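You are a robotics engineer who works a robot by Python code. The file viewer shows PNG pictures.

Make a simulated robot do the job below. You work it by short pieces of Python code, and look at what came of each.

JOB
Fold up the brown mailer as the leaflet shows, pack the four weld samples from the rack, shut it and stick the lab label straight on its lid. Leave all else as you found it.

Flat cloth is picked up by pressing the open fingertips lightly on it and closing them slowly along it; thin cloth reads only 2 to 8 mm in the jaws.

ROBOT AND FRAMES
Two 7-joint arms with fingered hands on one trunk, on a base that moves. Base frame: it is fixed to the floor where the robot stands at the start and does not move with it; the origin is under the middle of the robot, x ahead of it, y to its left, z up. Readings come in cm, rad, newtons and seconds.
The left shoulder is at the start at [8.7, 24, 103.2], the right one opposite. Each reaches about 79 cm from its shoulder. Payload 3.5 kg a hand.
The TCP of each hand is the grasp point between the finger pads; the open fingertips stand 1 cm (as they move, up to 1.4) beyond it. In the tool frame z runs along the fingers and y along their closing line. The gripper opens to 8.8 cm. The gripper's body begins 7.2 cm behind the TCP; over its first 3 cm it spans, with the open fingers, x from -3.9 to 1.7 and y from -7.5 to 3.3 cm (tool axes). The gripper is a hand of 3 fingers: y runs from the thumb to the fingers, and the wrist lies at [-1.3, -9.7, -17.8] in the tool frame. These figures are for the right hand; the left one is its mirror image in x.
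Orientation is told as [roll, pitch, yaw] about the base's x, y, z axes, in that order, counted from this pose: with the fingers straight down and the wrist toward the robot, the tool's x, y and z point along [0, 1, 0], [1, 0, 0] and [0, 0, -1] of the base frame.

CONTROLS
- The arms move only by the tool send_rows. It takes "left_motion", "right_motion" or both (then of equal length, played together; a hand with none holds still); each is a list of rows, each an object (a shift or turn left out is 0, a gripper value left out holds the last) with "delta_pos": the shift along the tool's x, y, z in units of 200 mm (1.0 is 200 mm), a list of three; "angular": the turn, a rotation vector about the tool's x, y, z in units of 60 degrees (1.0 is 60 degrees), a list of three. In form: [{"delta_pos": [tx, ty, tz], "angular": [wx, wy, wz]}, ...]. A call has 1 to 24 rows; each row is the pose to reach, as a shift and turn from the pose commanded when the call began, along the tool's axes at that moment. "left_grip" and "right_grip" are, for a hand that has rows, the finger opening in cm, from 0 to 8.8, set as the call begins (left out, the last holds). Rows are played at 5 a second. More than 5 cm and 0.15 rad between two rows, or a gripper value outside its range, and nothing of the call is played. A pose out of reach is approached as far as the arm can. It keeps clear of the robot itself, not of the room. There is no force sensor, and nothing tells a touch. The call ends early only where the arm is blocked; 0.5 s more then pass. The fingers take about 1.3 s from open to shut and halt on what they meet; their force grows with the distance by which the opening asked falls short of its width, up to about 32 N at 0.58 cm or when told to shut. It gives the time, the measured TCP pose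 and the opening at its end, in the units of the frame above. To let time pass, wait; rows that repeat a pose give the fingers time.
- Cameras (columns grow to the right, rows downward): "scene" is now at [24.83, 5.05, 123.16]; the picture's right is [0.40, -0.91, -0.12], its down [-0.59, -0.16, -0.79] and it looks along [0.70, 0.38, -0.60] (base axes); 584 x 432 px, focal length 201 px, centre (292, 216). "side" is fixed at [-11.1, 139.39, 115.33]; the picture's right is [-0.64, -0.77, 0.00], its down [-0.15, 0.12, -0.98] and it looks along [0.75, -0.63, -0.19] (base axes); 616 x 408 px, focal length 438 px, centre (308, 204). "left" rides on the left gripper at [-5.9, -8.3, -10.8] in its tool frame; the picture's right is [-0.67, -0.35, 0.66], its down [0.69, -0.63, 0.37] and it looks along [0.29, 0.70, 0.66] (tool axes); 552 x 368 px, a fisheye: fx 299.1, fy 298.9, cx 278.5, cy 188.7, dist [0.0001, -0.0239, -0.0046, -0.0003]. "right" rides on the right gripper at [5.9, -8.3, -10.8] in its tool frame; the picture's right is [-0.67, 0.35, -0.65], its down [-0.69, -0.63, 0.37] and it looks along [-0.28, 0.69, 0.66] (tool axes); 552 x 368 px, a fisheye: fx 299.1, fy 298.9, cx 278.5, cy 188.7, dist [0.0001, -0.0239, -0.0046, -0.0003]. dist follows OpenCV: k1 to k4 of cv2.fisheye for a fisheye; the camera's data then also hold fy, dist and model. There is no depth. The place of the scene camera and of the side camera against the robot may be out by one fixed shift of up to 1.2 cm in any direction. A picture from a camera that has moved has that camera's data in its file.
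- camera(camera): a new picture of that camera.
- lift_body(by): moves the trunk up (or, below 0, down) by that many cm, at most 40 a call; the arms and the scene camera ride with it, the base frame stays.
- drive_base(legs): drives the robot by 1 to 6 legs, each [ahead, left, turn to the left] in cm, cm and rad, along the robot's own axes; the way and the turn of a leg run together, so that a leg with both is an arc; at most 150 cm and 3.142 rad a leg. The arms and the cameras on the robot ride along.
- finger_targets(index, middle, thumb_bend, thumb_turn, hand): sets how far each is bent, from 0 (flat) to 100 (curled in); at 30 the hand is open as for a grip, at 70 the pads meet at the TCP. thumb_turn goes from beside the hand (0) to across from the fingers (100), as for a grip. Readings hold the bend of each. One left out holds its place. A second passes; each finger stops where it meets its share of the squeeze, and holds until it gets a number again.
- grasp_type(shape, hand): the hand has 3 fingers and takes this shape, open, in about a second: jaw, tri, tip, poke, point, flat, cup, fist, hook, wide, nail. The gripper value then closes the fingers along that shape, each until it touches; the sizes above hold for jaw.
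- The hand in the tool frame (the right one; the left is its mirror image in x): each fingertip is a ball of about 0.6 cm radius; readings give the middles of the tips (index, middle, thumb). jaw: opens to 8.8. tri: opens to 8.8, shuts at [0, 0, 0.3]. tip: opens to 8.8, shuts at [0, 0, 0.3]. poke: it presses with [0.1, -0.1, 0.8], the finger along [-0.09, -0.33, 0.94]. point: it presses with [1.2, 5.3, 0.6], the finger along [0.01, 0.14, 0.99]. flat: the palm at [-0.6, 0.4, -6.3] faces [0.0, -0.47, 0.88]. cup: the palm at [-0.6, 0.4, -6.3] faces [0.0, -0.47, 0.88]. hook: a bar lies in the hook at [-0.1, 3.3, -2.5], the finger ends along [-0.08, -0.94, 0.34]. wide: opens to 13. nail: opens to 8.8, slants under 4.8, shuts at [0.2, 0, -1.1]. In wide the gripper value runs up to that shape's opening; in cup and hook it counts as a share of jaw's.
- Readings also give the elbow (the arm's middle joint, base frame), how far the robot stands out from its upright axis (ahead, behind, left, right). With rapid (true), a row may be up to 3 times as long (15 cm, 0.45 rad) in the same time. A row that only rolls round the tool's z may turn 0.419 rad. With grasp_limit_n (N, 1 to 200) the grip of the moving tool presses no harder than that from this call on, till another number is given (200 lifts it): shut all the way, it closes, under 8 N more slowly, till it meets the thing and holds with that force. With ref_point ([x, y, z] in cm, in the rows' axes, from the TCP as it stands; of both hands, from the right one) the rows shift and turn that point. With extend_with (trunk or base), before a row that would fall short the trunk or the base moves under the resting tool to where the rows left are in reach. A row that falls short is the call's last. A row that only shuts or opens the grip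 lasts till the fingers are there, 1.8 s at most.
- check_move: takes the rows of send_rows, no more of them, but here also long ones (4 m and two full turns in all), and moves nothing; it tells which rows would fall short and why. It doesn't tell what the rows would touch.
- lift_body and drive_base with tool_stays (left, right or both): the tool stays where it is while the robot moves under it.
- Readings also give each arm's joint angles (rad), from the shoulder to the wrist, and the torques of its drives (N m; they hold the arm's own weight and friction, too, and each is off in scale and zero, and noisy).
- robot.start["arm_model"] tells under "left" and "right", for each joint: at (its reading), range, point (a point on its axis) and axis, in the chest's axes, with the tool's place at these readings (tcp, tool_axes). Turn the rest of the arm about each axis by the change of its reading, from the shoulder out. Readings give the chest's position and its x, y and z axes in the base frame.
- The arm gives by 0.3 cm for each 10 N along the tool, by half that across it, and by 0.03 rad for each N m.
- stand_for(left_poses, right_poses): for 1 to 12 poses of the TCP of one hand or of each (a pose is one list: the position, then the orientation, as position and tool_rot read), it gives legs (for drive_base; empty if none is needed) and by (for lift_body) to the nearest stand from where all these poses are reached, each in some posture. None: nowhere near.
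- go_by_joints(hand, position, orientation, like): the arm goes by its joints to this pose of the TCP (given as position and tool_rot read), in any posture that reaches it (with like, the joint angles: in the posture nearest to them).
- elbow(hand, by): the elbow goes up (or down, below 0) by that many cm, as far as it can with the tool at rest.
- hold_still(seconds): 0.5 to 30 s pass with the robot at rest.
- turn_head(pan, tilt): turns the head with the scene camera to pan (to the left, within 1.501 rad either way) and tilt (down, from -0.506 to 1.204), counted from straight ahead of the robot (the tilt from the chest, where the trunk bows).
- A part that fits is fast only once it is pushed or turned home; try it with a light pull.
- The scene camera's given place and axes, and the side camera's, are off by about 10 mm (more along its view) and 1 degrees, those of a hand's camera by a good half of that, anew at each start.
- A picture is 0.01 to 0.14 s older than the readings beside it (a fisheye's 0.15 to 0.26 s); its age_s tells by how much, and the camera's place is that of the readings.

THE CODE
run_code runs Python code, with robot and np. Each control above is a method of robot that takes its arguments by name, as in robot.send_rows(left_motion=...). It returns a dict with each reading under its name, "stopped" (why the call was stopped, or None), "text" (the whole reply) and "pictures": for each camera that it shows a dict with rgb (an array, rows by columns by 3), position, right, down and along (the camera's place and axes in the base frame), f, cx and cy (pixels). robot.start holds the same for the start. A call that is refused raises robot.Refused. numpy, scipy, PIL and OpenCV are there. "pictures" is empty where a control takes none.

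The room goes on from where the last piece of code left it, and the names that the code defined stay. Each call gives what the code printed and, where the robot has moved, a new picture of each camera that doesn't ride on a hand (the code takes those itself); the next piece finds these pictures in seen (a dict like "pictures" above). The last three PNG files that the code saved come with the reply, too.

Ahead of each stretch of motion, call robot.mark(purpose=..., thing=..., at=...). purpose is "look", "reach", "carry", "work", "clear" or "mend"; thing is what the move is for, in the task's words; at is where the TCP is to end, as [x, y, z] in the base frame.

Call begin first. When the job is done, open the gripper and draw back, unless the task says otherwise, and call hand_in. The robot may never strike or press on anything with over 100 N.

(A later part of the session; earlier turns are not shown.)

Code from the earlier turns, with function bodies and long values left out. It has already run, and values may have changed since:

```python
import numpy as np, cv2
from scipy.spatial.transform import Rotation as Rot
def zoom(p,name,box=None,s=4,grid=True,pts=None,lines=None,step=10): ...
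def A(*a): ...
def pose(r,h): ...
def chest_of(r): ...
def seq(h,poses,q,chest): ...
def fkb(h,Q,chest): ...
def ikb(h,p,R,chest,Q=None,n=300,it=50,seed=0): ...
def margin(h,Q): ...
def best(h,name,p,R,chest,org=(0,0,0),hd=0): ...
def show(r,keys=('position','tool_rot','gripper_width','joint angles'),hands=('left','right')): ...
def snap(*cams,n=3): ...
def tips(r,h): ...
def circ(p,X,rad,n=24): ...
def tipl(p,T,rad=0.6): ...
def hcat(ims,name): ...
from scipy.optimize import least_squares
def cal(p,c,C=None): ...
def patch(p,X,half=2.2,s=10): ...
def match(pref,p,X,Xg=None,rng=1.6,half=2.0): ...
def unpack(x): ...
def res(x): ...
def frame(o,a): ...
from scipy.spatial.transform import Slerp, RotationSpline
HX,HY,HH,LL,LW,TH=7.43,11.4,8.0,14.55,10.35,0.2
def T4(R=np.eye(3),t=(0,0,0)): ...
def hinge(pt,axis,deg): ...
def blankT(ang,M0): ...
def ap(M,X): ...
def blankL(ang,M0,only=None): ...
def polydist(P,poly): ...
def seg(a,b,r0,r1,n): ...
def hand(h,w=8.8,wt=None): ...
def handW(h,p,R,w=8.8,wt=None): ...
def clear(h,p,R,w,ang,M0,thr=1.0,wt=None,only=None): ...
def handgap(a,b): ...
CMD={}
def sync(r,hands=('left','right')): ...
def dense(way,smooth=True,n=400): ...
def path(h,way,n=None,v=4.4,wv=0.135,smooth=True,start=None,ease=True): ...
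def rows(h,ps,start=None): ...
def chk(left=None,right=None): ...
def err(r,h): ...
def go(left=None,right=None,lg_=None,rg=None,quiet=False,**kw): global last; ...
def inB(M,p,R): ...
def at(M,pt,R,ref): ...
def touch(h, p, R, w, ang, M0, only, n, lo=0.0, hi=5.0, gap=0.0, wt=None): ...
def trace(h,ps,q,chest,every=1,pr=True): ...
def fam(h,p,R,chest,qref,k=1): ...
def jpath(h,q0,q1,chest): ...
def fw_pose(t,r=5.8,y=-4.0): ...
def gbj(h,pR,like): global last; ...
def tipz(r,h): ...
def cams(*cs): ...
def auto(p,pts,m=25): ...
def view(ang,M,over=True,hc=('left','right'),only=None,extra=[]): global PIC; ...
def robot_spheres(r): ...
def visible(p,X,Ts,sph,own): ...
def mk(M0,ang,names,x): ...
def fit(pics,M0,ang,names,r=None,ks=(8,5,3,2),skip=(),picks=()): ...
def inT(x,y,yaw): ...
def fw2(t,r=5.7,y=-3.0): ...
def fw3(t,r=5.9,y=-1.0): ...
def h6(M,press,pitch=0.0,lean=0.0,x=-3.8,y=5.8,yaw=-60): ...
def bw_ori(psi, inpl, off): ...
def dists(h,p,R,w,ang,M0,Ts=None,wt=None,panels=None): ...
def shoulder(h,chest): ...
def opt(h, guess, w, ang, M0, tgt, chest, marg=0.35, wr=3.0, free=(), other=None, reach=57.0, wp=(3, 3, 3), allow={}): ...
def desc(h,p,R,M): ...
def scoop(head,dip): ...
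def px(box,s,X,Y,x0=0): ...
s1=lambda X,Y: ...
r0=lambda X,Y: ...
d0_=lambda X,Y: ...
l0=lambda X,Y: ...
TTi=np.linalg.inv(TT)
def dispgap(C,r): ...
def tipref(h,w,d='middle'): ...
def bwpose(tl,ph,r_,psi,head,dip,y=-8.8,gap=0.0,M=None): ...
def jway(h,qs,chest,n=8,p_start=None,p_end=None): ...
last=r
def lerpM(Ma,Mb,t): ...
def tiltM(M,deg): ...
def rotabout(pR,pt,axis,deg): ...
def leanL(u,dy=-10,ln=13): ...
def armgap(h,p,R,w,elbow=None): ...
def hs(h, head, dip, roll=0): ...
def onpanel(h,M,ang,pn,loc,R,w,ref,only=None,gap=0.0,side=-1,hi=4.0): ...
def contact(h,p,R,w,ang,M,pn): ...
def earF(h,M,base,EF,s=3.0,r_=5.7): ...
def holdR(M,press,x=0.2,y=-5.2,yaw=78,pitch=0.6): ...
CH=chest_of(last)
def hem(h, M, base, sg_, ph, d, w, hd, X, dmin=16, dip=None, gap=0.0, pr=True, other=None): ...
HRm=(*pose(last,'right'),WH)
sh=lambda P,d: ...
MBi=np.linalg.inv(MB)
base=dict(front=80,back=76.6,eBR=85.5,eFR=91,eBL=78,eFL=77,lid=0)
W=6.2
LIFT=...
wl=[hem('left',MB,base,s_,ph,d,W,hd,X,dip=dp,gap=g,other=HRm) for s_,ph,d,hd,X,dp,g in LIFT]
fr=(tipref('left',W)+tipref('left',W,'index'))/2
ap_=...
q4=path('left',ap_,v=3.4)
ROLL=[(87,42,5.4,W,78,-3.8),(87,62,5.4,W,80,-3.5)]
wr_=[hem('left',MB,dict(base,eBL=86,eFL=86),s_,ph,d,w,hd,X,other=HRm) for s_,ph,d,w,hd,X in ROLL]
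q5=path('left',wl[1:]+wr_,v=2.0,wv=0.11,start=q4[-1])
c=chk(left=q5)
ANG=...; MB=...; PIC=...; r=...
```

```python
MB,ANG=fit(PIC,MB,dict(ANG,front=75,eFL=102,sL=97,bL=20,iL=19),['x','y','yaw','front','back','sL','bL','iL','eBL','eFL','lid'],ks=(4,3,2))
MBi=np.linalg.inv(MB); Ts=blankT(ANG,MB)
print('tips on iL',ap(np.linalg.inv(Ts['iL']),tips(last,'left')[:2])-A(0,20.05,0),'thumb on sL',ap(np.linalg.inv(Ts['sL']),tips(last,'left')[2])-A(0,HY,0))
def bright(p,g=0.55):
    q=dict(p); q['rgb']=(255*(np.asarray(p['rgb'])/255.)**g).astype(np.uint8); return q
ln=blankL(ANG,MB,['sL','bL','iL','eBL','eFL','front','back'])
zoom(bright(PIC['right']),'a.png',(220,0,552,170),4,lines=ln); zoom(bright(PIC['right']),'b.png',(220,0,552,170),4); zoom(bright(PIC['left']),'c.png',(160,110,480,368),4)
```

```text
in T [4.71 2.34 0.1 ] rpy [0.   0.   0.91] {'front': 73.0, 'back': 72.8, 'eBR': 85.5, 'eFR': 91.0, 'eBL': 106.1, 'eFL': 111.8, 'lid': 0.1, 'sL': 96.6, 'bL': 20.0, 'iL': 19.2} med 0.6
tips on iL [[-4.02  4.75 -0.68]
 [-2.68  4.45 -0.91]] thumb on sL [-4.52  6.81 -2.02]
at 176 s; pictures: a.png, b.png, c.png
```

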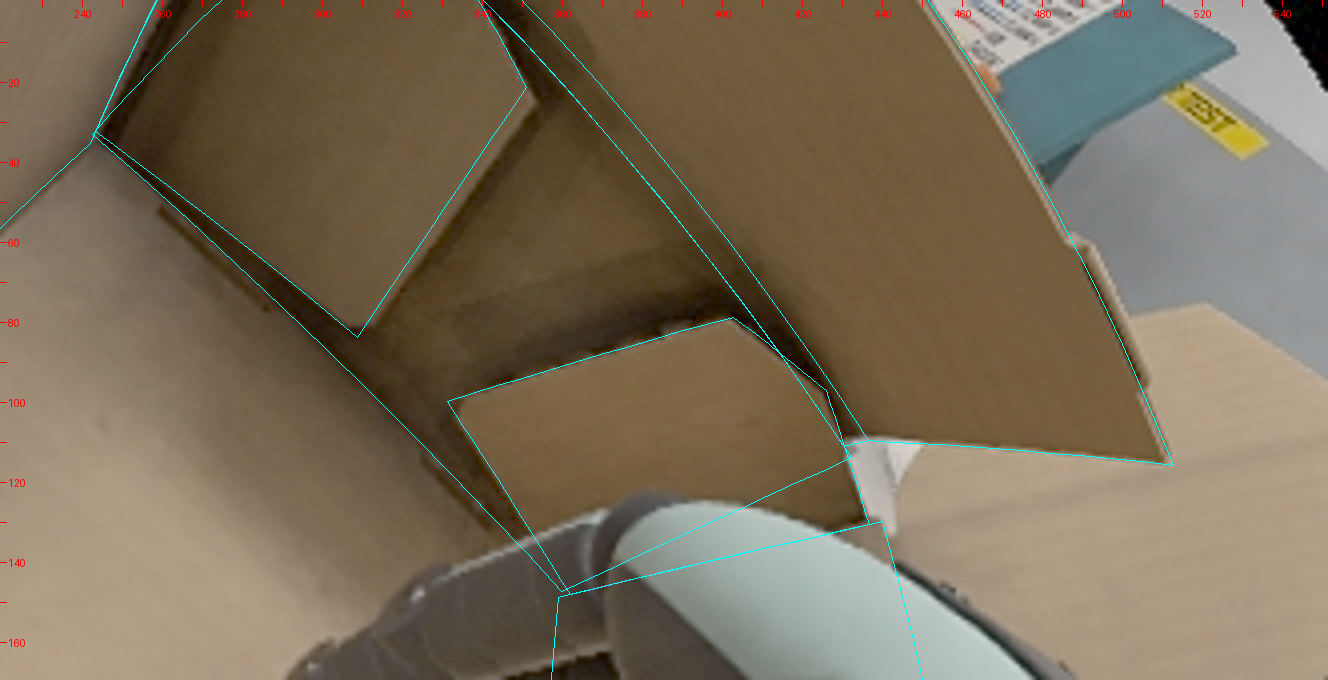

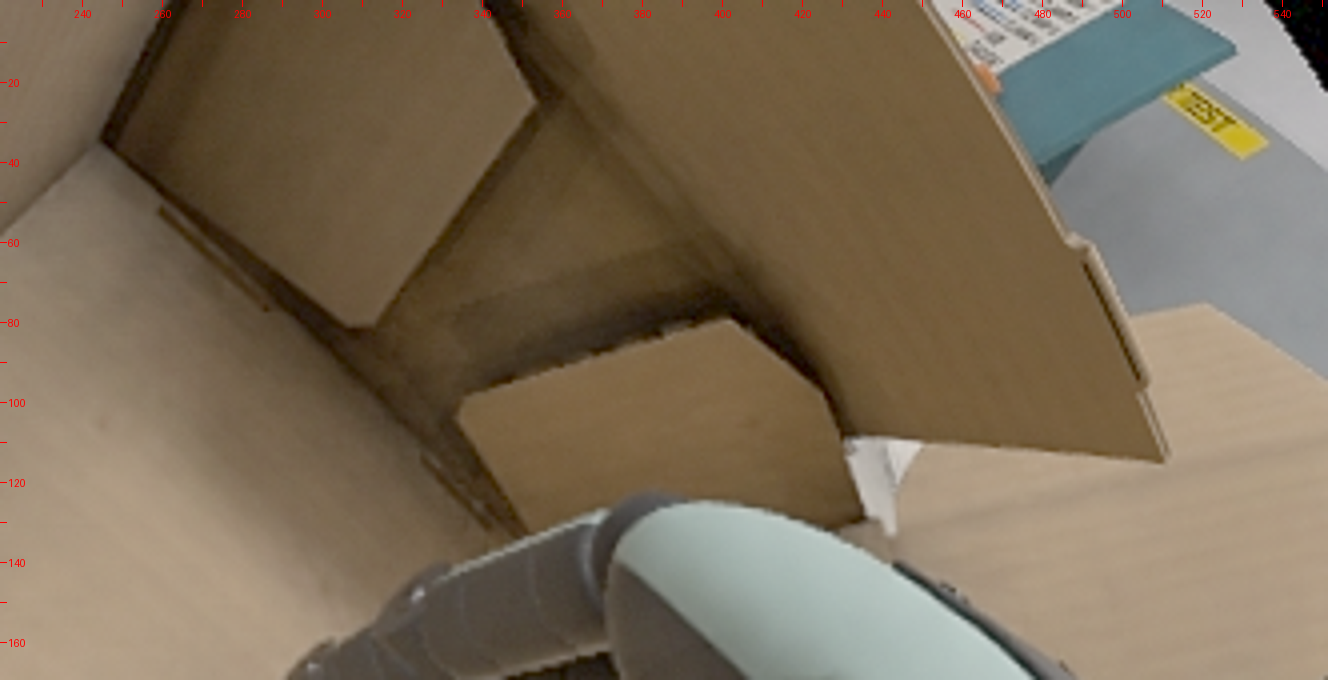

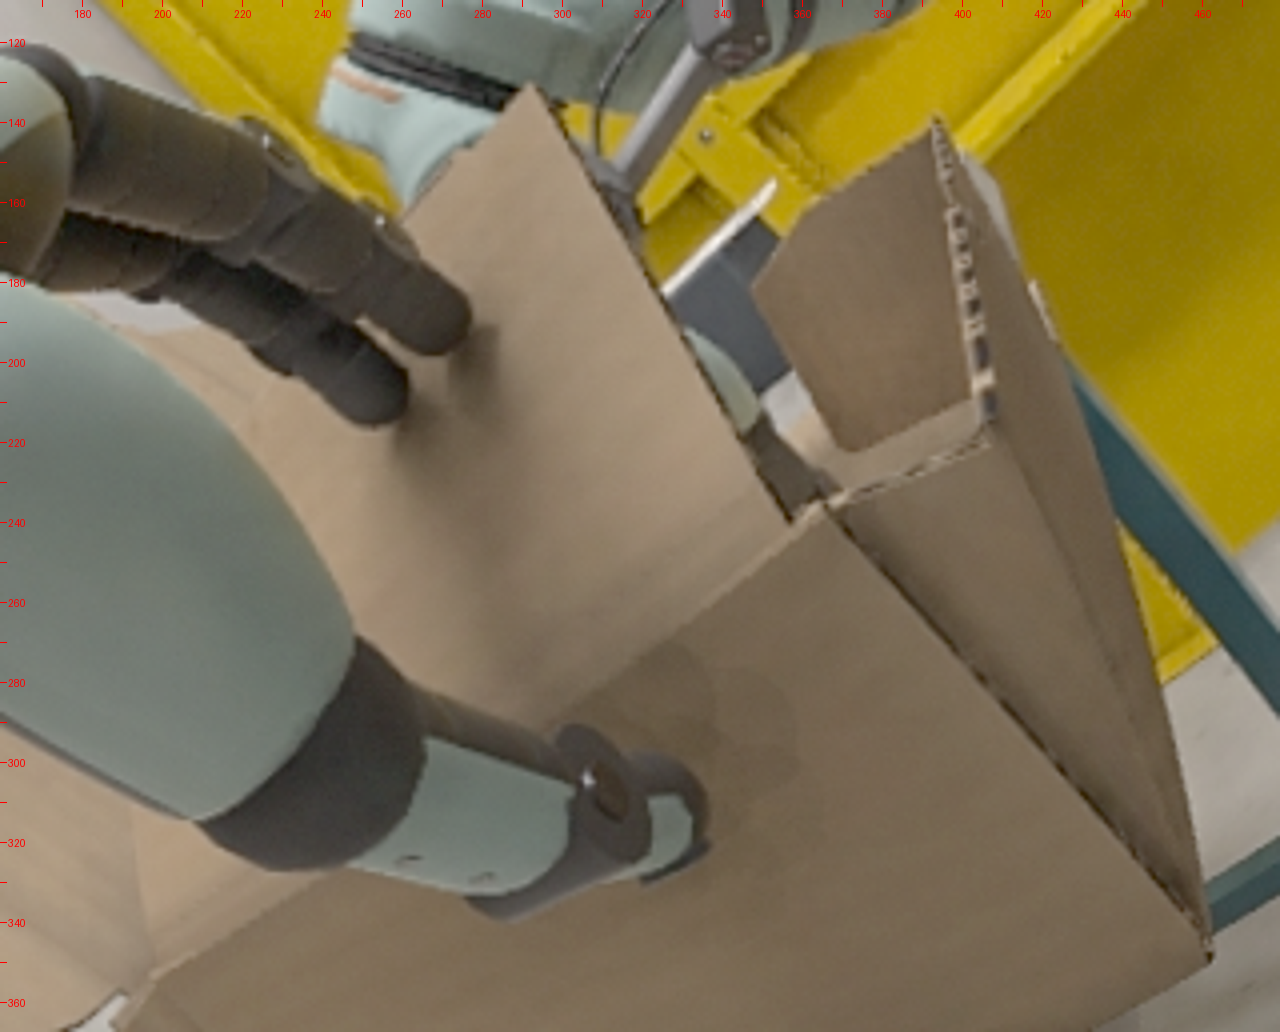

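```python
base=dict(front=73,back=73,eBR=85.5,eFR=91,eBL=88,eFL=88,lid=0); W=6.2
wl=[hem('left',MB,base,s_,ph,d,W,80,-3.4,dip=dp,other=HRm) for s_,ph,d,dp in[(96.6,39,4.6,45),(92,51,4.6,45),(88,63,4.6,46)]]
print(ap(MBi,CMD['left'][0]),ap(MBi,pose(last,'left')[0]))
src='''
def ears2(M,a,w,dip=12,over=1.4,gap=0.0,xc=0.0,pr=True):
    # right hand: thumb across the front right ear, middle finger across the back right ear
    def ps(x): return at(M,A(xc,-11.2+over,x[0]),hs('right',90,dip,x[1]),A(0,0,0.3))
    def rs(x):
        D,C,r,N=dists('right',*ps(x),w,a,M,panels=['eFR','eBR']); return [D['eFR'].min()-gap,D['eBR'].min()-gap]
    x=least_squares(rs,[9.6,8.]).x; P=ps(x)
    if pr: print('z %.2f roll %.1f'%tuple(x),contact('right',*P,w,a,M,'eFR'),contact('right',*P,w,a,M,'eBR'),clear('right',*P,w,a,M,1.5))
    return P
'''
open('h14.py','w').write(src); exec(src)
E0=ears2(MB,base,8.8); 
for th,w in((78,7),(83,5.3),(87,3.9),(90,3)): ears2(MB,dict(base,front=th,back=th),w)
Eg=ears2(MB,base,8.8,gap=0.35)
qn=np.array(last['right_joint angles']); CH=chest_of(last)
mid1=(HRm[0]+A(0,0,5.5),HRm[1]); 
R0r=HRm[1]; R1r=Eg[1]; sl=Slerp([0,1],Rot.from_matrix([R0r,R1r]))
way=[(HRm[0]+A(0,0,5.0),sl(0.03).as_matrix()),(ap(MB,A(0,-6.2,11.0)),sl(0.2).as_matrix()),(ap(MB,A(0,-8.6,12.6)),sl(0.6).as_matrix()),(Eg[0]+A(0,0,1.6),sl(0.95).as_matrix()),Eg]
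qr=path('right',way,v=3.6,wv=0.145)
aa=dict(base,sL=88,bL=31,iL=32)
for p,R in qr: print(ap(MBi,p).round(1),clear('right',p,R,8.8,aa,MB,1.2),handgap((*wl[-1],W),(p,R,8.8)))
qs=trace('right',qr,qn,CH,every=3); c=chk(right=qr)
```

```text
(96.6, 39, 4.6, 6.2) dip 45 thumb gap 1.34 at 6.9 tcp [-4.1 10.3 10.1] {'iL': (0.0, 'index')} (8.9, 'middle', 'palm')
(92, 51, 4.6, 6.2) dip 45 thumb gap 0.93 at 6.7 tcp [-4.1 10.5  9.7] {'iL': (0.0, 'index')} (8.9, 'middle', 'palm')
(88, 63, 4.6, 6.2) dip 46 thumb gap 0.67 at 6.4 tcp [-4.1 10.6  9.2] {'sL': (0.67, 'thumb'), 'iL': (0.0, 'index')} (8.9, 'middle', 'palm')
[-4.22 10.05  9.73] [-4.11 10.19  9.87]
z 9.31 roll 5.5 ('thumb', array([-15.3, -16.2])) ('middle', array([ 15.5, -16. ])) {'eFR': (0.0, 'thumb'), 'eBR': (0.0, 'middle')}
z 9.03 roll 7.3 ('thumb', array([-15.4, -16.3])) ('middle', array([ 15.6, -15.9])) {'eFR': (0.0, 'thumb'), 'eBR': (-0.0, 'middle')}
z 8.78 roll 9.1 ('thumb', array([-15.4, -16.2])) ('middle', array([ 15.6, -15.8])) {'eFR': (0.0, 'thumb'), 'eBR': (-0.0, 'middle')}
z 8.50 roll 10.9 ('thumb', array([-15.5, -16.2])) ('middle', array([ 15.7, -15.7])) {'eFR': (0.0, 'thumb'), 'eBR': (0.0, 'middle')}
z 8.28 roll 12.2 ('thumb', array([-15.5, -16.1])) ('middle', array([ 15.7, -15.5])) {'eFR': (0.0, 'thumb'), 'eBR': (0.0, 'middle')}
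z 9.68 roll 5.5 ('thumb', array([-15.7, -16.3])) ('middle', array([ 15.8, -16.1])) {'eFR': (0.35, 'thumb'), 'eBR': (0.35, 'middle')}
[ 0.6 -3.9  1.9] {'base': (0.92, 'middle'), 'table': (1.12, 'middle')} (8.7, 'middle', 'index')
[ 0.4 -3.8  5.5] {} (7.6, 'middle', 'middle')
[ 0.3 -4.6  8.8] {} (7.4, 'middle', 'index')
[ 0.  -5.9 10.7] {} (8.5, 'middle', 'index')
[-0.  -6.5 11.3] {} (9.5, 'middle', 'index')
[-0.1 -7.1 11.8] {} (10.5, 'middle', 'index')
[-0.  -7.6 12.2] {} (11.6, 'middle', 'index')
[-0.  -8.  12.4] {} (12.6, 'middle', 'index')
[-0.  -8.4 12.6] {} (13.5, 'middle', 'index')
[ 0.  -8.8 12.6] {} (14.5, 'middle', 'index')
[ 0.  -9.3 12.5] {} (15.4, 'middle', 'index')
[ 0.  -9.7 12.2] {} (16.3, 'middle', 'index')
[  0.  -10.   11.8] {} (17.1, 'middle', 'index')
[  0.  -10.1  11.2] {} (16.8, 'index', 'thumb')
[  0.  -10.1   9.7] {'eFR': (0.35, 'thumb'), 'eBR': (0.35, 'middle')} (16.7, 'index', 'thumb')
    0 e 0.0 0.00 [ 0.68  0.61 -0.68  1.93  1.56 -1.51  0.01] m 0.59 elb [-12. -34.  13.] wr [  5. -11.  20.]
    3 e 0.0 0.00 [ 0.71  0.8  -0.55  2.06  1.81 -1.4   0.21] m 0.46 elb [-12. -38.  17.] wr [  5. -17.  26.]
    6 e 0.0 0.00 [ 0.51  0.83 -0.39  2.07  1.88 -1.19  0.29] m 0.45 elb [-16. -40.  16.] wr [  4. -22.  24.]
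    9 e 0.0 0.00 [ 0.3   0.77 -0.25  2.08  1.88 -1.01  0.38] m 0.43 elb [-22. -40.  12.] wr [  2. -25.  20.]
    12 e 0.0 0.00 [ 0.09  0.64 -0.17  2.1   1.81 -0.84  0.51] m 0.41 elb [-28. -38.   9.] wr [ -2. -26.  15.]
    14 e 0.0 0.00 [-0.01  0.53 -0.16  2.08  1.76 -0.75  0.53] m 0.44 elb [-31. -35.   8.] wr [ -4. -26.  11.]
every row is in reach
right fingertips at the last pose, as now bent (base frame): [[59.7, 42.1, 90.7], [60.3, 41.9, 89.3], [52.4, 39.7, 89.5]]
at 176 s; pictures: scene, side
```

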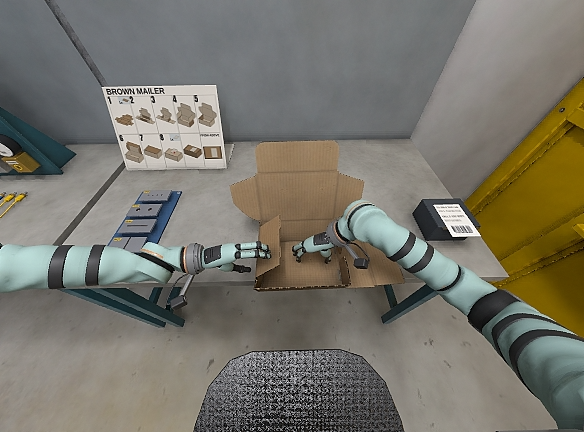

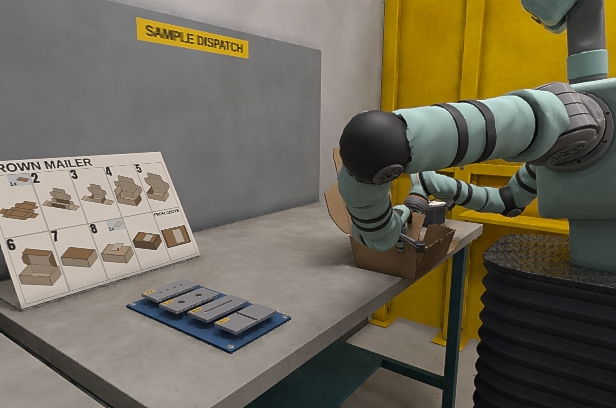

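```python
W=5.4; eL=pose(last,'left')[0]-CMD['left'][0]
cm=lambda P,e:(P[0]-e,P[1])
wl=[hem('left',MB,base,88,62,4.6,W,80,-3.4,other=HRm)]
q6=path('left',[cm(wl[0],eL)],n=2,ease=False)
robot.mark(purpose='mend',thing='left side wall of the brown mailer (back to square)',at=[float(x) for x in q6[-1][0]])
r=go(left=q6,lg_=W)
PIC=cams('scene','side','left','right')
MB,ANG=fit(PIC,MB,dict(base,sL=88,bL=31,iL=31,eBL=90,eFL=90),['x','y','yaw','front','back','sL','iL','eBL','eFL'],ks=(6,4,3,2))
MBi=np.linalg.inv(MB); Ts=blankT(ANG,MB)
def onhem(h='left',S='L'):
    Ts=blankT(ANG,MB); s=1 if S=='L' else -1
    print('tips on inner',((ap(np.linalg.inv(Ts['i'+S]),tips(last,h)[:2]))*A(1,s,1)-A(0,20.05,0)).round(2).tolist(),'thumb on outer',(ap(np.linalg.inv(Ts['s'+S]),tips(last,h)[2])*A(1,s,1)-A(0,HY,0)).round(2))
onhem()
ln=blankL(ANG,MB,['sL','bL','iL','eBL','eFL','front','back'])
zoom(bright(PIC['right']),'a.png',(220,0,552,170),4,lines=ln); zoom(bright(PIC['left']),'c.png',(160,110,480,368),4,lines=ln)
```

```text
(88, 62, 4.6, 5.4) dip 44 thumb gap 0.00 at 6.8 tcp [-4.1 10.4  9.5] {'eFL': (0.42, 'thumb'), 'sL': (0.0, 'thumb'), 'bL': (0.59, 'thumb'), 'iL': (0.0, 'index')} (8.9, 'middle', 'palm')
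left t 176.8 err [0.19 0.2  0.05] [ 0.04 -0.07  0.3 ] w 3.37 q [1.103, 1.321, -1.634, 2.154, 0.607, 0.538, 0.14] tips [[-0.46, 1.79, 0.26], [0.87, 2.72, 0.19], [-0.1, -1.39, 0.11]]
in T [4.71 2.25 0.1 ] rpy [0.   0.   1.06] {'front': 72.2, 'back': 72.3, 'eBR': 85.5, 'eFR': 91.0, 'eBL': 106.5, 'eFL': 110.8, 'lid': 0.0, 'sL': 97.2, 'bL': 31.0, 'iL': 6.6} med 0.59
tips on inner [[-4.1, 2.22, -0.75], [-2.68, 2.98, -1.0]] thumb on outer [-4.15  8.32 -0.97]
at 178 s; pictures: scene, side, a.png, c.png
```

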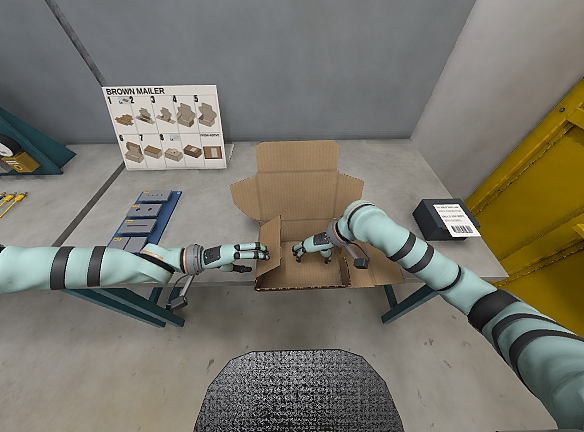

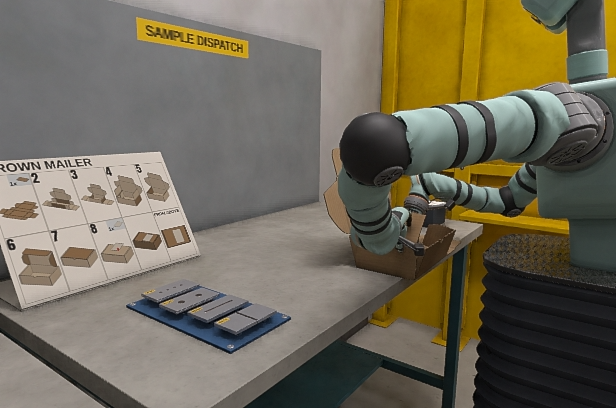

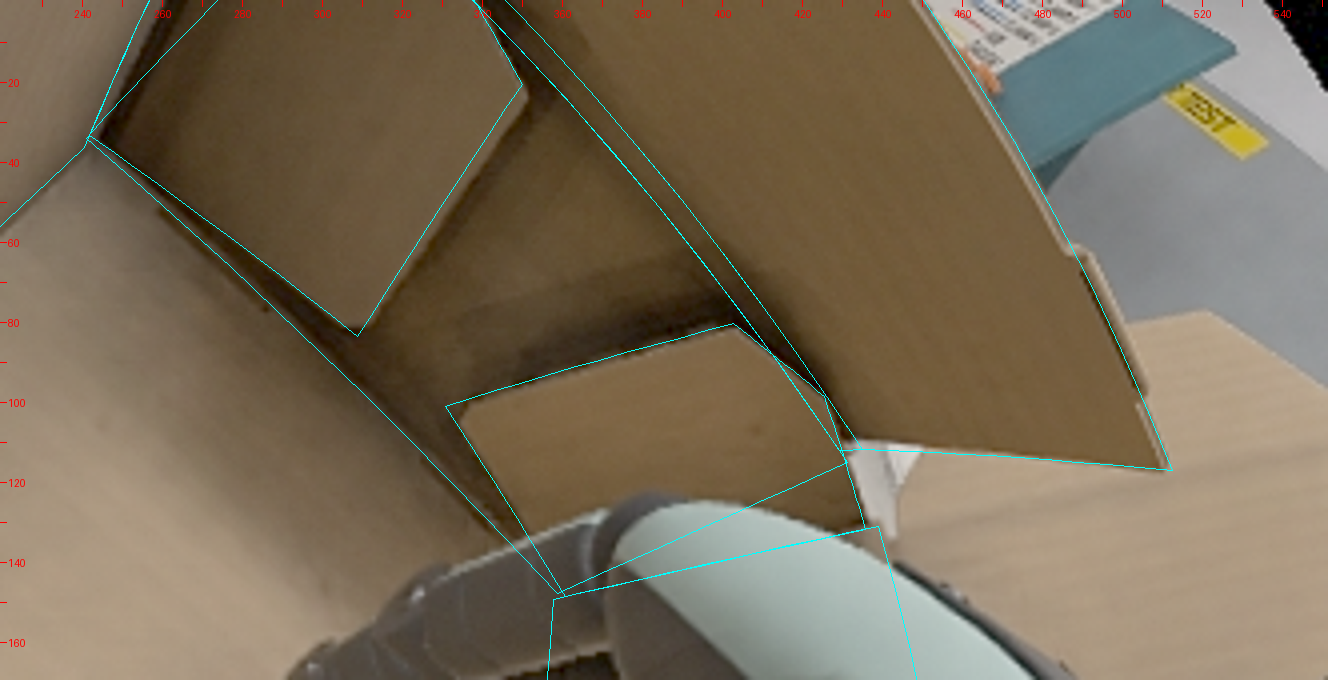

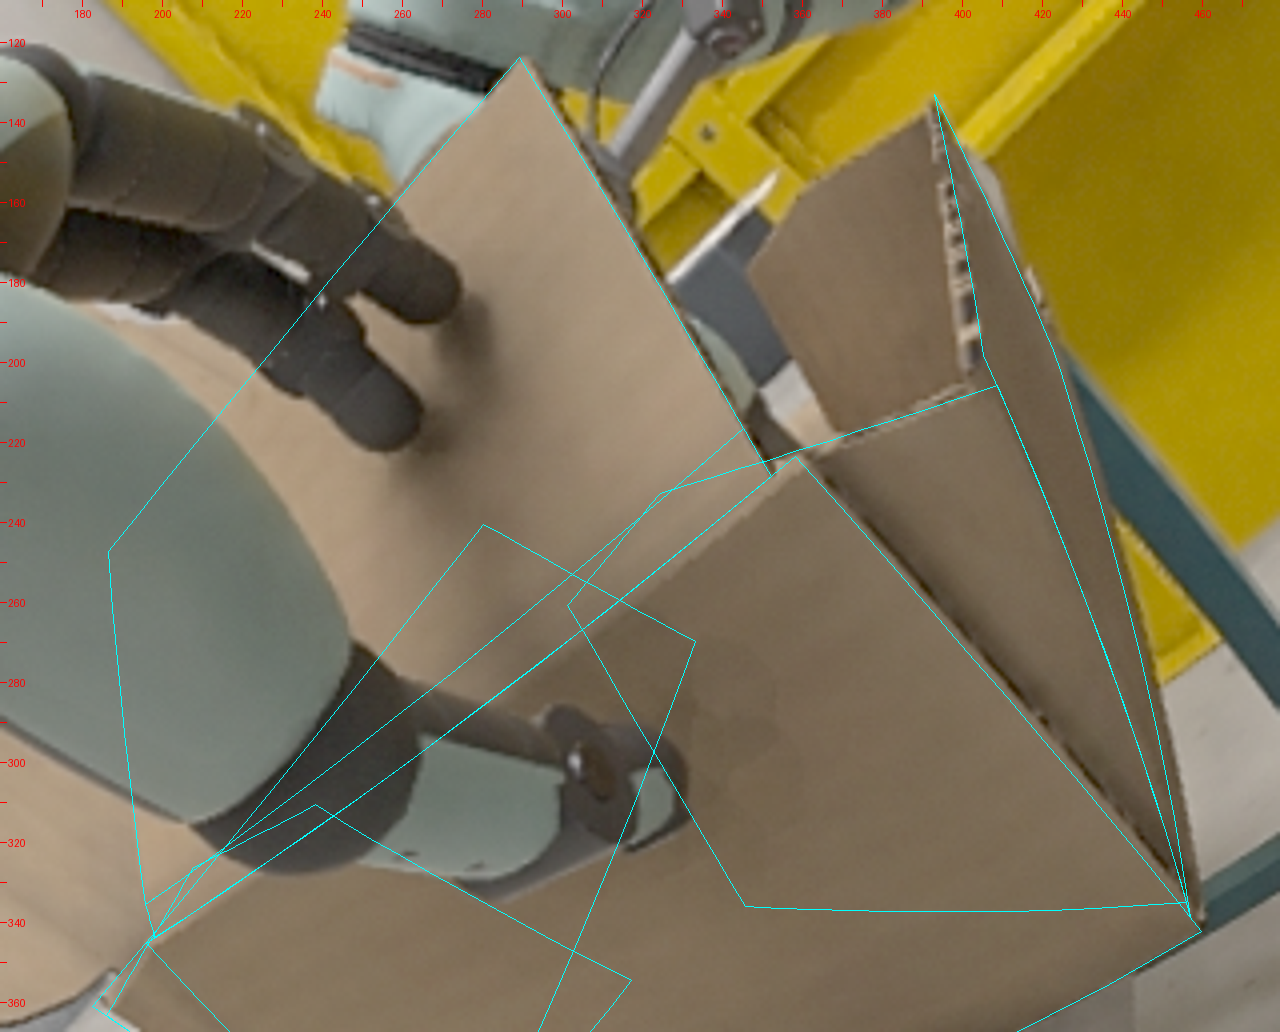

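```python
r=robot.camera(camera='left'); print(r['text'][:1500])
print(last['left_bend'],last['left_joint torques'])
```

```text
taken
[60.0, 51.0, 59.0, 100.0] [7.11, 3.09, 2.84, 3.55, 0.04, 0.42, 0.14]
at 178 s; pictures: none, as the robot has not moved
```

```python
c=robot.check_move(left_motion=[{'delta_pos':[0,0,0],'angular':[0,0,0]}]); print(c['text'])
k=[x for x in c if 'fingertips' in x]; print(k)
T_=np.array(c[k[0]]); p,R=CMD['left']; print(((T_-p)@R).round(2), ap(MBi,T_).round(2))
PIC=cams('scene','side','left','right')
zoom(bright(PIC['left']),'c.png',(160,110,480,368),4,lines=ln)
```

```text
every row is in reach
left fingertips at the last pose, as now bent (base frame): [[48.1, 56.8, 91.8], [49.4, 57.4, 91.8], [46.6, 61.3, 87.0]]
['left fingertips at the last pose, as now bent (base frame)']
[[-0.42  3.37  0.23]
 [ 1.01  3.36  0.23]
 [ 0.07 -3.36  0.19]] [[-4.12  7.78 11.65]
 [-2.71  8.03 11.65]
 [-4.44 12.51  6.85]]
at 178 s; pictures: scene, side, c.png
```

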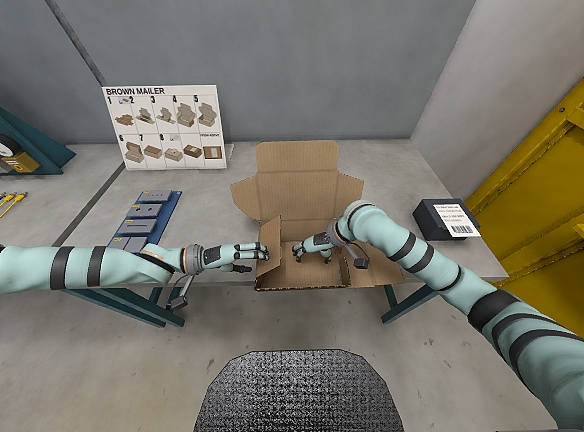

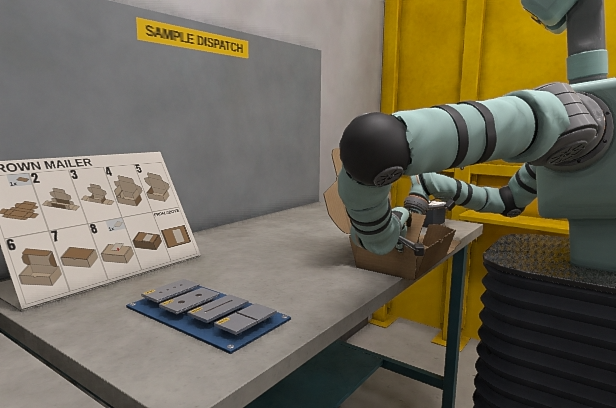

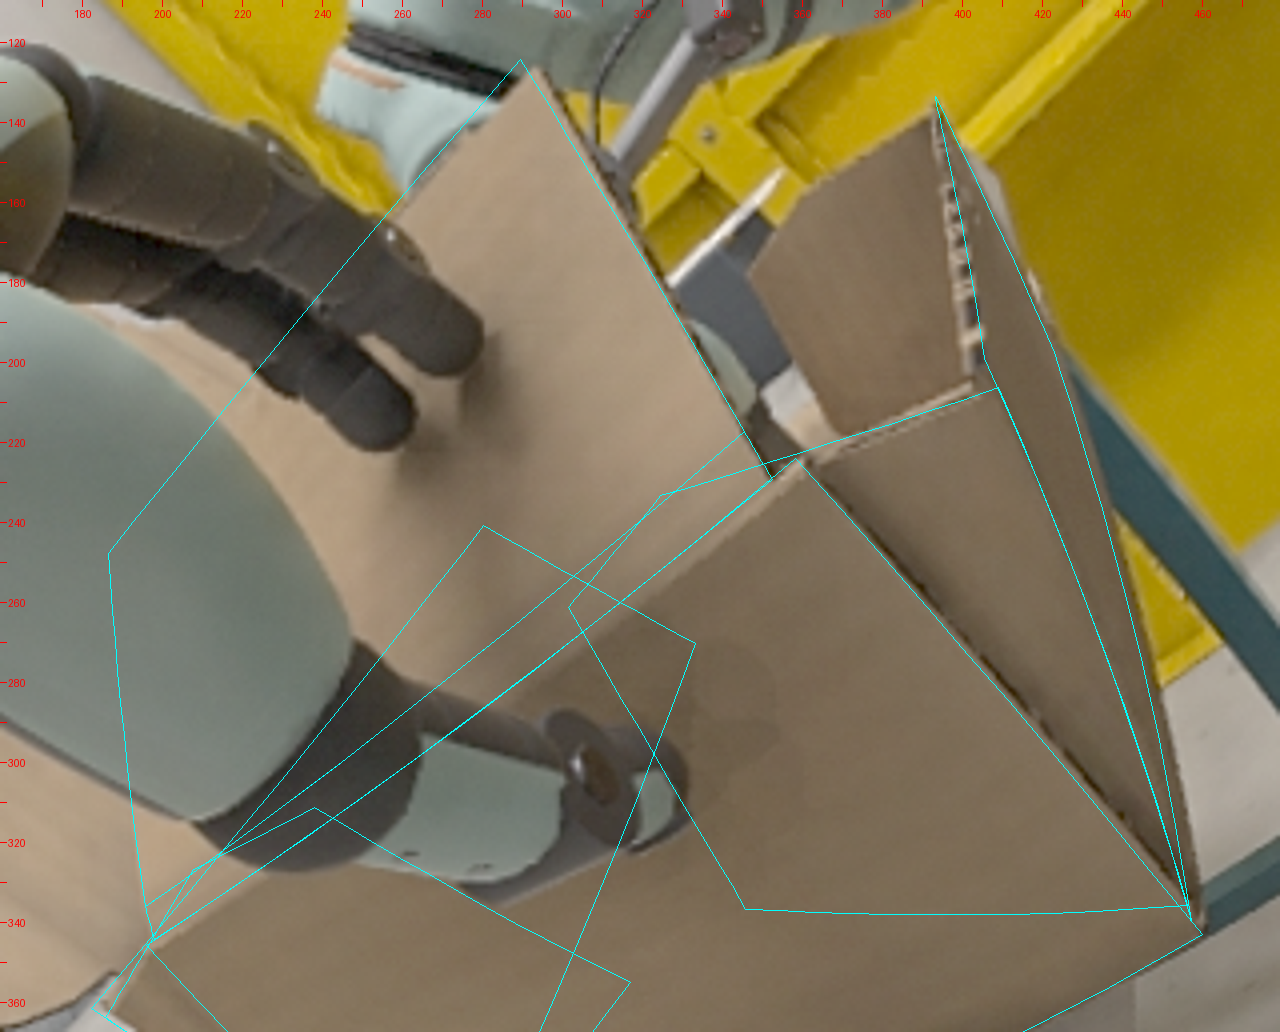

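```python
last['left_fingertips']=[[-0.42,3.37,0.23],[1.01,3.36,0.23],[0.07,-3.36,0.19]]; last['left_gripper_width']=5.4
MB,ANG=fit(PIC,MB,dict(ANG,bL=21,iL=20),['x','y','yaw','front','back','sL','iL','eBL','eFL'],ks=(4,3,2))
MBi=np.linalg.inv(MB); onhem()
print(ap(MBi,pose(last,'left')[0]))
for s_,ph,d,dp in[(97,40,3.9,44),(92,53,3.9,42),(88,64,3.9,None),(87,76,3.9,None),(87,90,3.9,None),(87,105,3.9,None),(87,120,3.9,None)]:
    hem('left',MB,base,s_,ph,d,5.4,80,-3.4,dip=dp)
```

```text
in T [4.71 2.32 0.1 ] rpy [0. 0. 1.] {'front': 72.1, 'back': 72.2, 'eBR': 85.5, 'eFR': 91.0, 'eBL': 105.1, 'eFL': 110.4, 'lid': 0.0, 'sL': 96.7, 'bL': 21.0, 'iL': 18.6} med 0.62
tips on inner [[-3.88, 3.87, -0.71], [-2.48, 3.68, -0.88]] thumb on outer [-4.23  6.72 -1.98]
[-3.91 10.4   9.45]
(97, 40, 3.9, 5.4) dip 44 thumb gap 1.11 at 6.9 tcp [-4.1 10.4  9.8] {'eFL': (0.44, 'thumb'), 'iL': (-0.0, 'index')} 
(92, 53, 3.9, 5.4) dip 42 thumb gap 0.58 at 6.5 tcp [-4.  10.6  9.4] {'eFL': (0.53, 'thumb'), 'sL': (0.58, 'thumb'), 'iL': (-0.0, 'index')} 
(88, 64, 3.9, 5.4) dip 38 thumb gap 0.00 at 5.9 tcp [-4.  10.6  8.8] {'eFL': (0.39, 'thumb'), 'sL': (0.0, 'thumb'), 'iL': (-0.0, 'index')} 
(87, 76, 3.9, 5.4) dip 42 thumb gap 0.00 at 5.6 tcp [-4.  10.5  8.3] {'eFL': (0.48, 'thumb'), 'sL': (0.0, 'thumb'), 'iL': (-0.0, 'middle')} 
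(87, 90, 3.9, 5.4) dip 47 thumb gap 0.00 at 5.0 tcp [-4.1 10.3  7.6] {'eFL': (0.46, 'thumb'), 'sL': (0.0, 'thumb'), 'iL': (-0.0, 'middle')} 
(87, 105, 3.9, 5.4) dip 49 thumb gap 0.00 at 4.1 tcp [-4.1 10.1  6.6] {'eFL': (0.42, 'thumb'), 'sL': (0.0, 'thumb'), 'iL': (0.0, 'middle')} 
(87, 120, 3.9, 5.4) dip 46 thumb gap 0.00 at 2.8 tcp [-4.1 10.2  5.4] {'eFL': (0.37, 'thumb'), 'sL': (0.0, 'thumb'), 'iL': (-0.0, 'middle')}
at 178 s; pictures: none, as the robot has not moved
```

```python
s6=open('h6.py').read(); i0=s6.index('def hand(h'); i1=s6.index('def handW')
hsrc=s6[i0:i1].replace('+1.4*f*(1-f)','+0.2*f*(1-f)').replace('0.33+0.2*f*(1-f)','0.3').replace('+1.2*ft*(1-ft)','')
open('h15.py','w').write(hsrc); exec(hsrc)
print(tipref('left',5.4),tipref('left',5.4,'index'),tipref('left',5.4,'thumb'))
W=5.4
P0=hem('left',MB,base,96.7,39.6,3.8,W,80,-3.2,dip=44)
wl=[hem('left',MB,base,s_,ph,d,W,80,-3.2,dip=dp) for s_,ph,d,dp in[(92,53,3.8,42),(87,67,3.8,None)]]
eL=P0[0]-CMD['left'][0]; print(eL, pose(last,'left')[0]-CMD['left'][0])
eL=A(0.15,0.15,0.08)
q6=path('left',[cm(x,eL) for x in wl],n=4,ease=False)
r=go(left=q6)
PIC=cams('scene','side','left','right')
MB,ANG=fit(PIC,MB,dict(base,sL=89,bL=31,iL=31,eBL=92,eFL=92),['x','y','yaw','front','back','sL','iL','eBL','eFL'],ks=(8,6,4,3,2))
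MBi=np.linalg.inv(MB); onhem()
ln=blankL(ANG,MB,['sL','bL','iL','eBL','eFL','front','back'])
zoom(bright(PIC['right']),'a.png',(220,0,552,170),4,lines=ln); zoom(bright(PIC['left']),'c.png',(160,110,480,368),4,lines=ln)
```

```text
[0.87 3.29 0.3 ] [-0.5   3.25  0.27] [-0.   -3.36  0.19]
(96.7, 39.6, 3.8, 5.4) dip 44 thumb gap 1.23 at 6.8 tcp [-3.8 10.4  9.5] {'eFL': (0.59, 'thumb'), 'iL': (0.0, 'index')} 
(92, 53, 3.8, 5.4) dip 42 thumb gap 0.65 at 6.4 tcp [-3.8 10.5  9.1] {'eFL': (0.6, 'thumb'), 'sL': (0.65, 'thumb'), 'iL': (0.0, 'index')} 
(87, 67, 3.8, 5.4) dip 37 thumb gap 0.00 at 5.7 tcp [-3.8 10.5  8.4] {'eFL': (0.48, 'thumb'), 'sL': (0.0, 'thumb'), 'iL': (0.0, 'index')} 
[0.3  0.18 0.14] [0.19 0.2  0.05]
left t 179.3 err [0.01 0.09 0.18] [-0.02 -0.28 -0.07] w 5.59 q [1.012, 1.267, -1.609, 2.059, 0.529, 0.724, 0.056] tips [[-0.54, 3.28, 0.37], [0.83, 3.31, 0.29], [0.05, -3.41, 0.28]]
in T [4.68 2.24 0.1 ] rpy [0.   0.   1.16] {'front': 72.8, 'back': 72.0, 'eBR': 85.5, 'eFR': 91.0, 'eBL': 104.7, 'eFL': 94.0, 'lid': 0.0, 'sL': 95.3, 'bL': 31.0, 'iL': 14.8} med 0.62
tips on inner [[-4.02, 3.1, -0.63], [-2.67, 2.93, -0.87]] thumb on outer [-4.11  5.54 -1.54]
at 179 s; pictures: scene, side, a.png, c.png
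```

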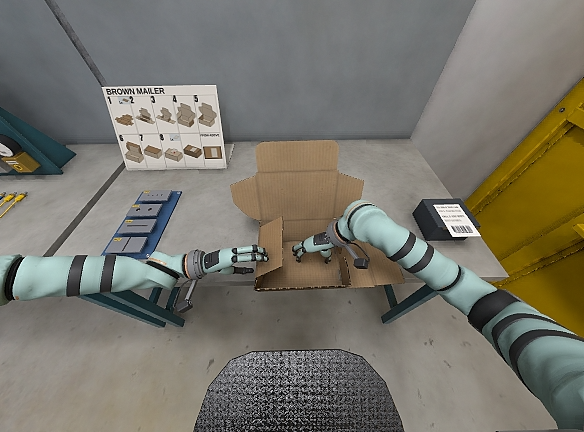

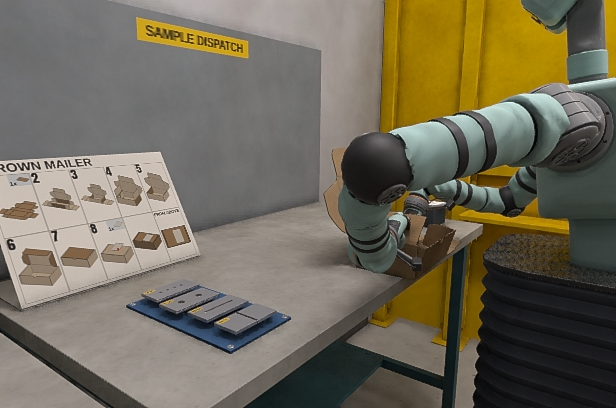

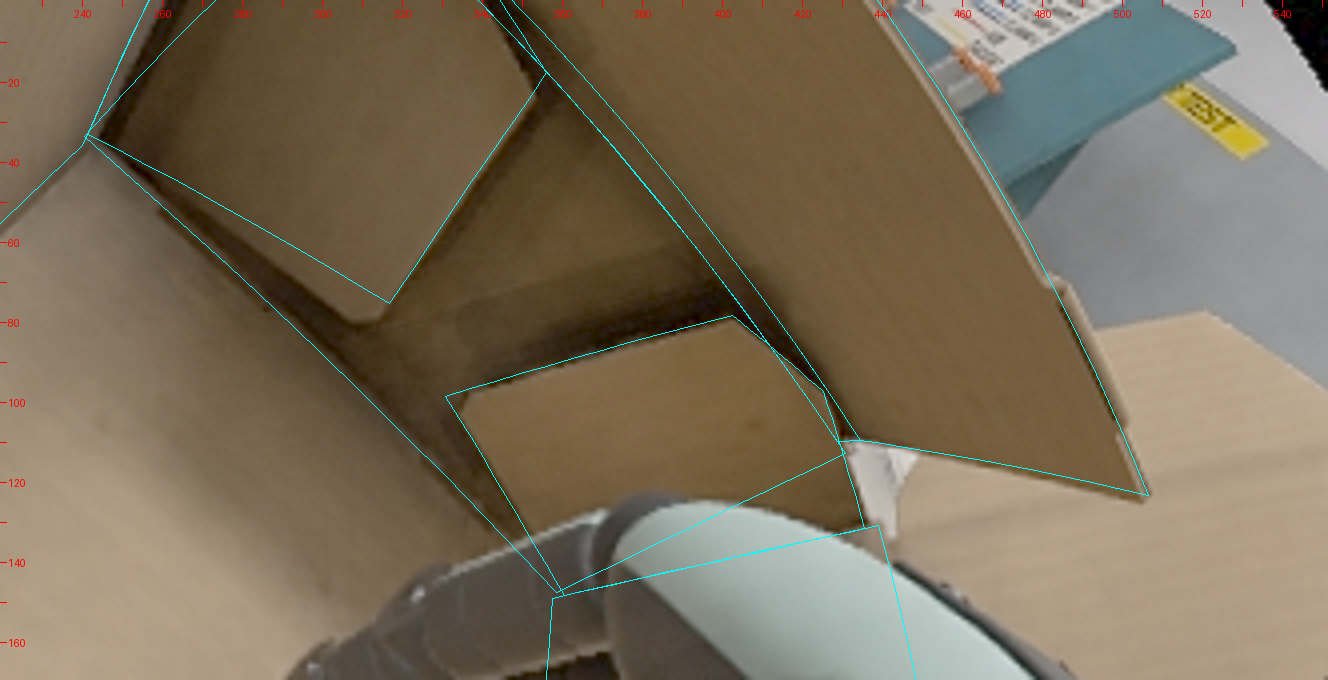

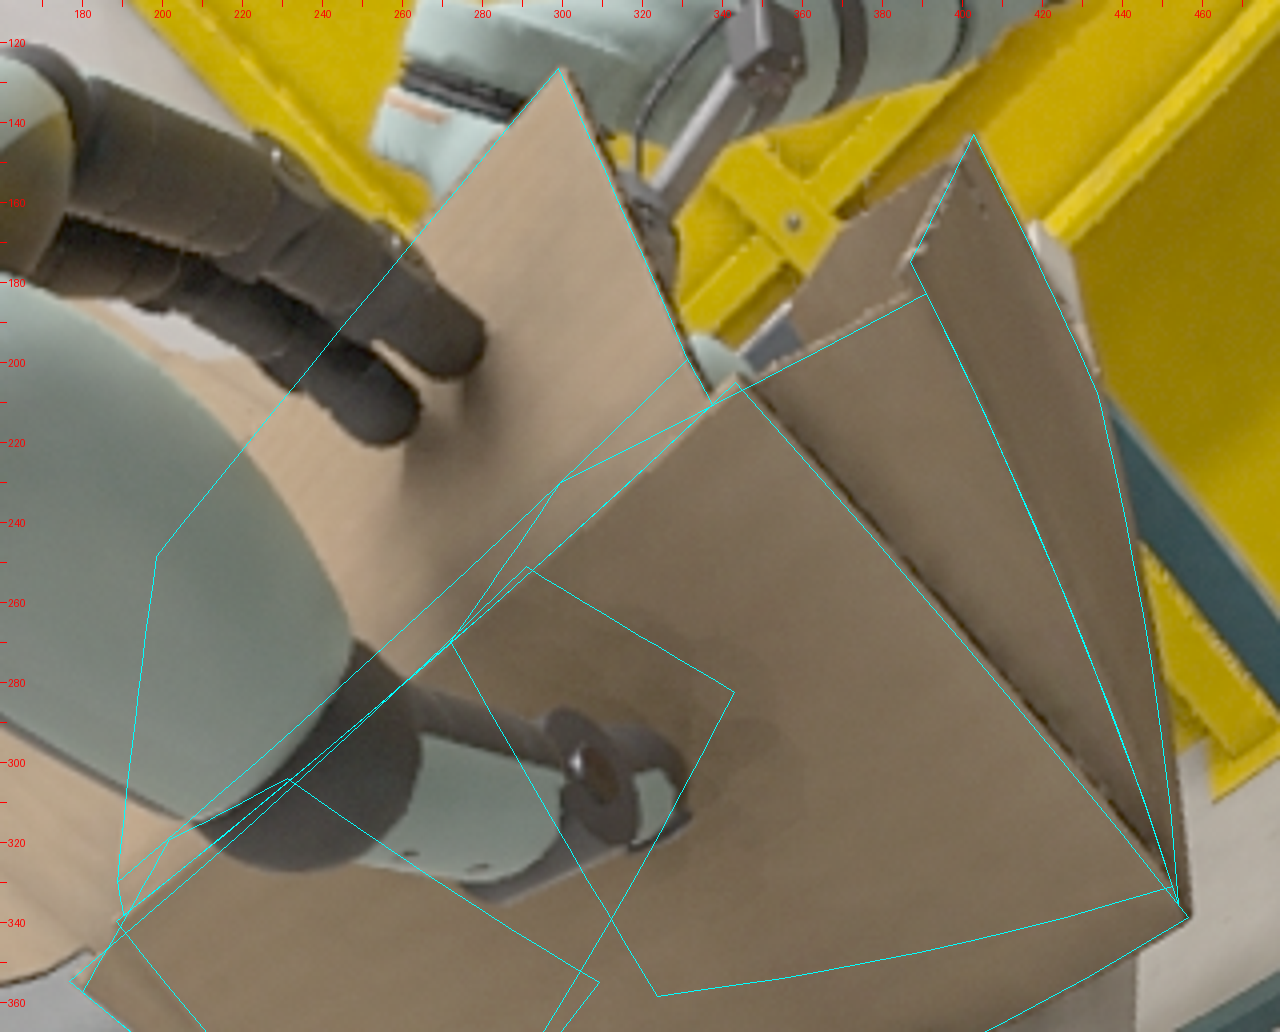

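```python
robot.mark(purpose='work',thing='left inner wall of the brown mailer',at=[float(x) for x in CMD['left'][0]])
r=robot.finger_targets(index=30,middle=30,thumb_bend=59,hand='left'); last=r
print(r['clock'],r['left_bend'],r['left_fingertips'],r['stopped'],err(r,'left'))
PIC=cams('scene','side','left','right')
MB,ANG=fit(PIC,MB,dict(ANG,bL=21,iL=20,eFL=108),['x','y','yaw','front','back','sL','iL','eBL','eFL'],ks=(6,4,3,2))
MBi=np.linalg.inv(MB); onhem()
ln=blankL(ANG,MB,['sL','bL','iL','eBL','eFL','front','back'])
zoom(bright(PIC['right']),'a.png',(220,0,552,170),4,lines=ln); zoom(bright(PIC['left']),'c.png',(160,110,480,368),4,lines=ln)
```

```text
180.6 [25.0, 30.0, 50.0, 99.0] [[-0.58, 5.48, 0.0], [0.93, 5.0, 0.27], [-0.31, -1.91, 0.28]] None (array([0.07, 0.21, 0.16]), array([ 0.19, -0.18, -0.07]))
in T [4.74 2.23 0.1 ] rpy [0.   0.   1.11] {'front': 72.9, 'back': 71.7, 'eBR': 85.5, 'eFR': 91.0, 'eBL': 105.1, 'eFL': 109.1, 'lid': 0.0, 'sL': 96.4, 'bL': 21.0, 'iL': 17.7} med 0.56
tips on inner [[-3.86, 5.11, -1.04], [-2.38, 4.49, -0.9]] thumb on outer [-4.3   6.77 -0.95]
at 181 s; pictures: scene, side, a.png, c.png
```

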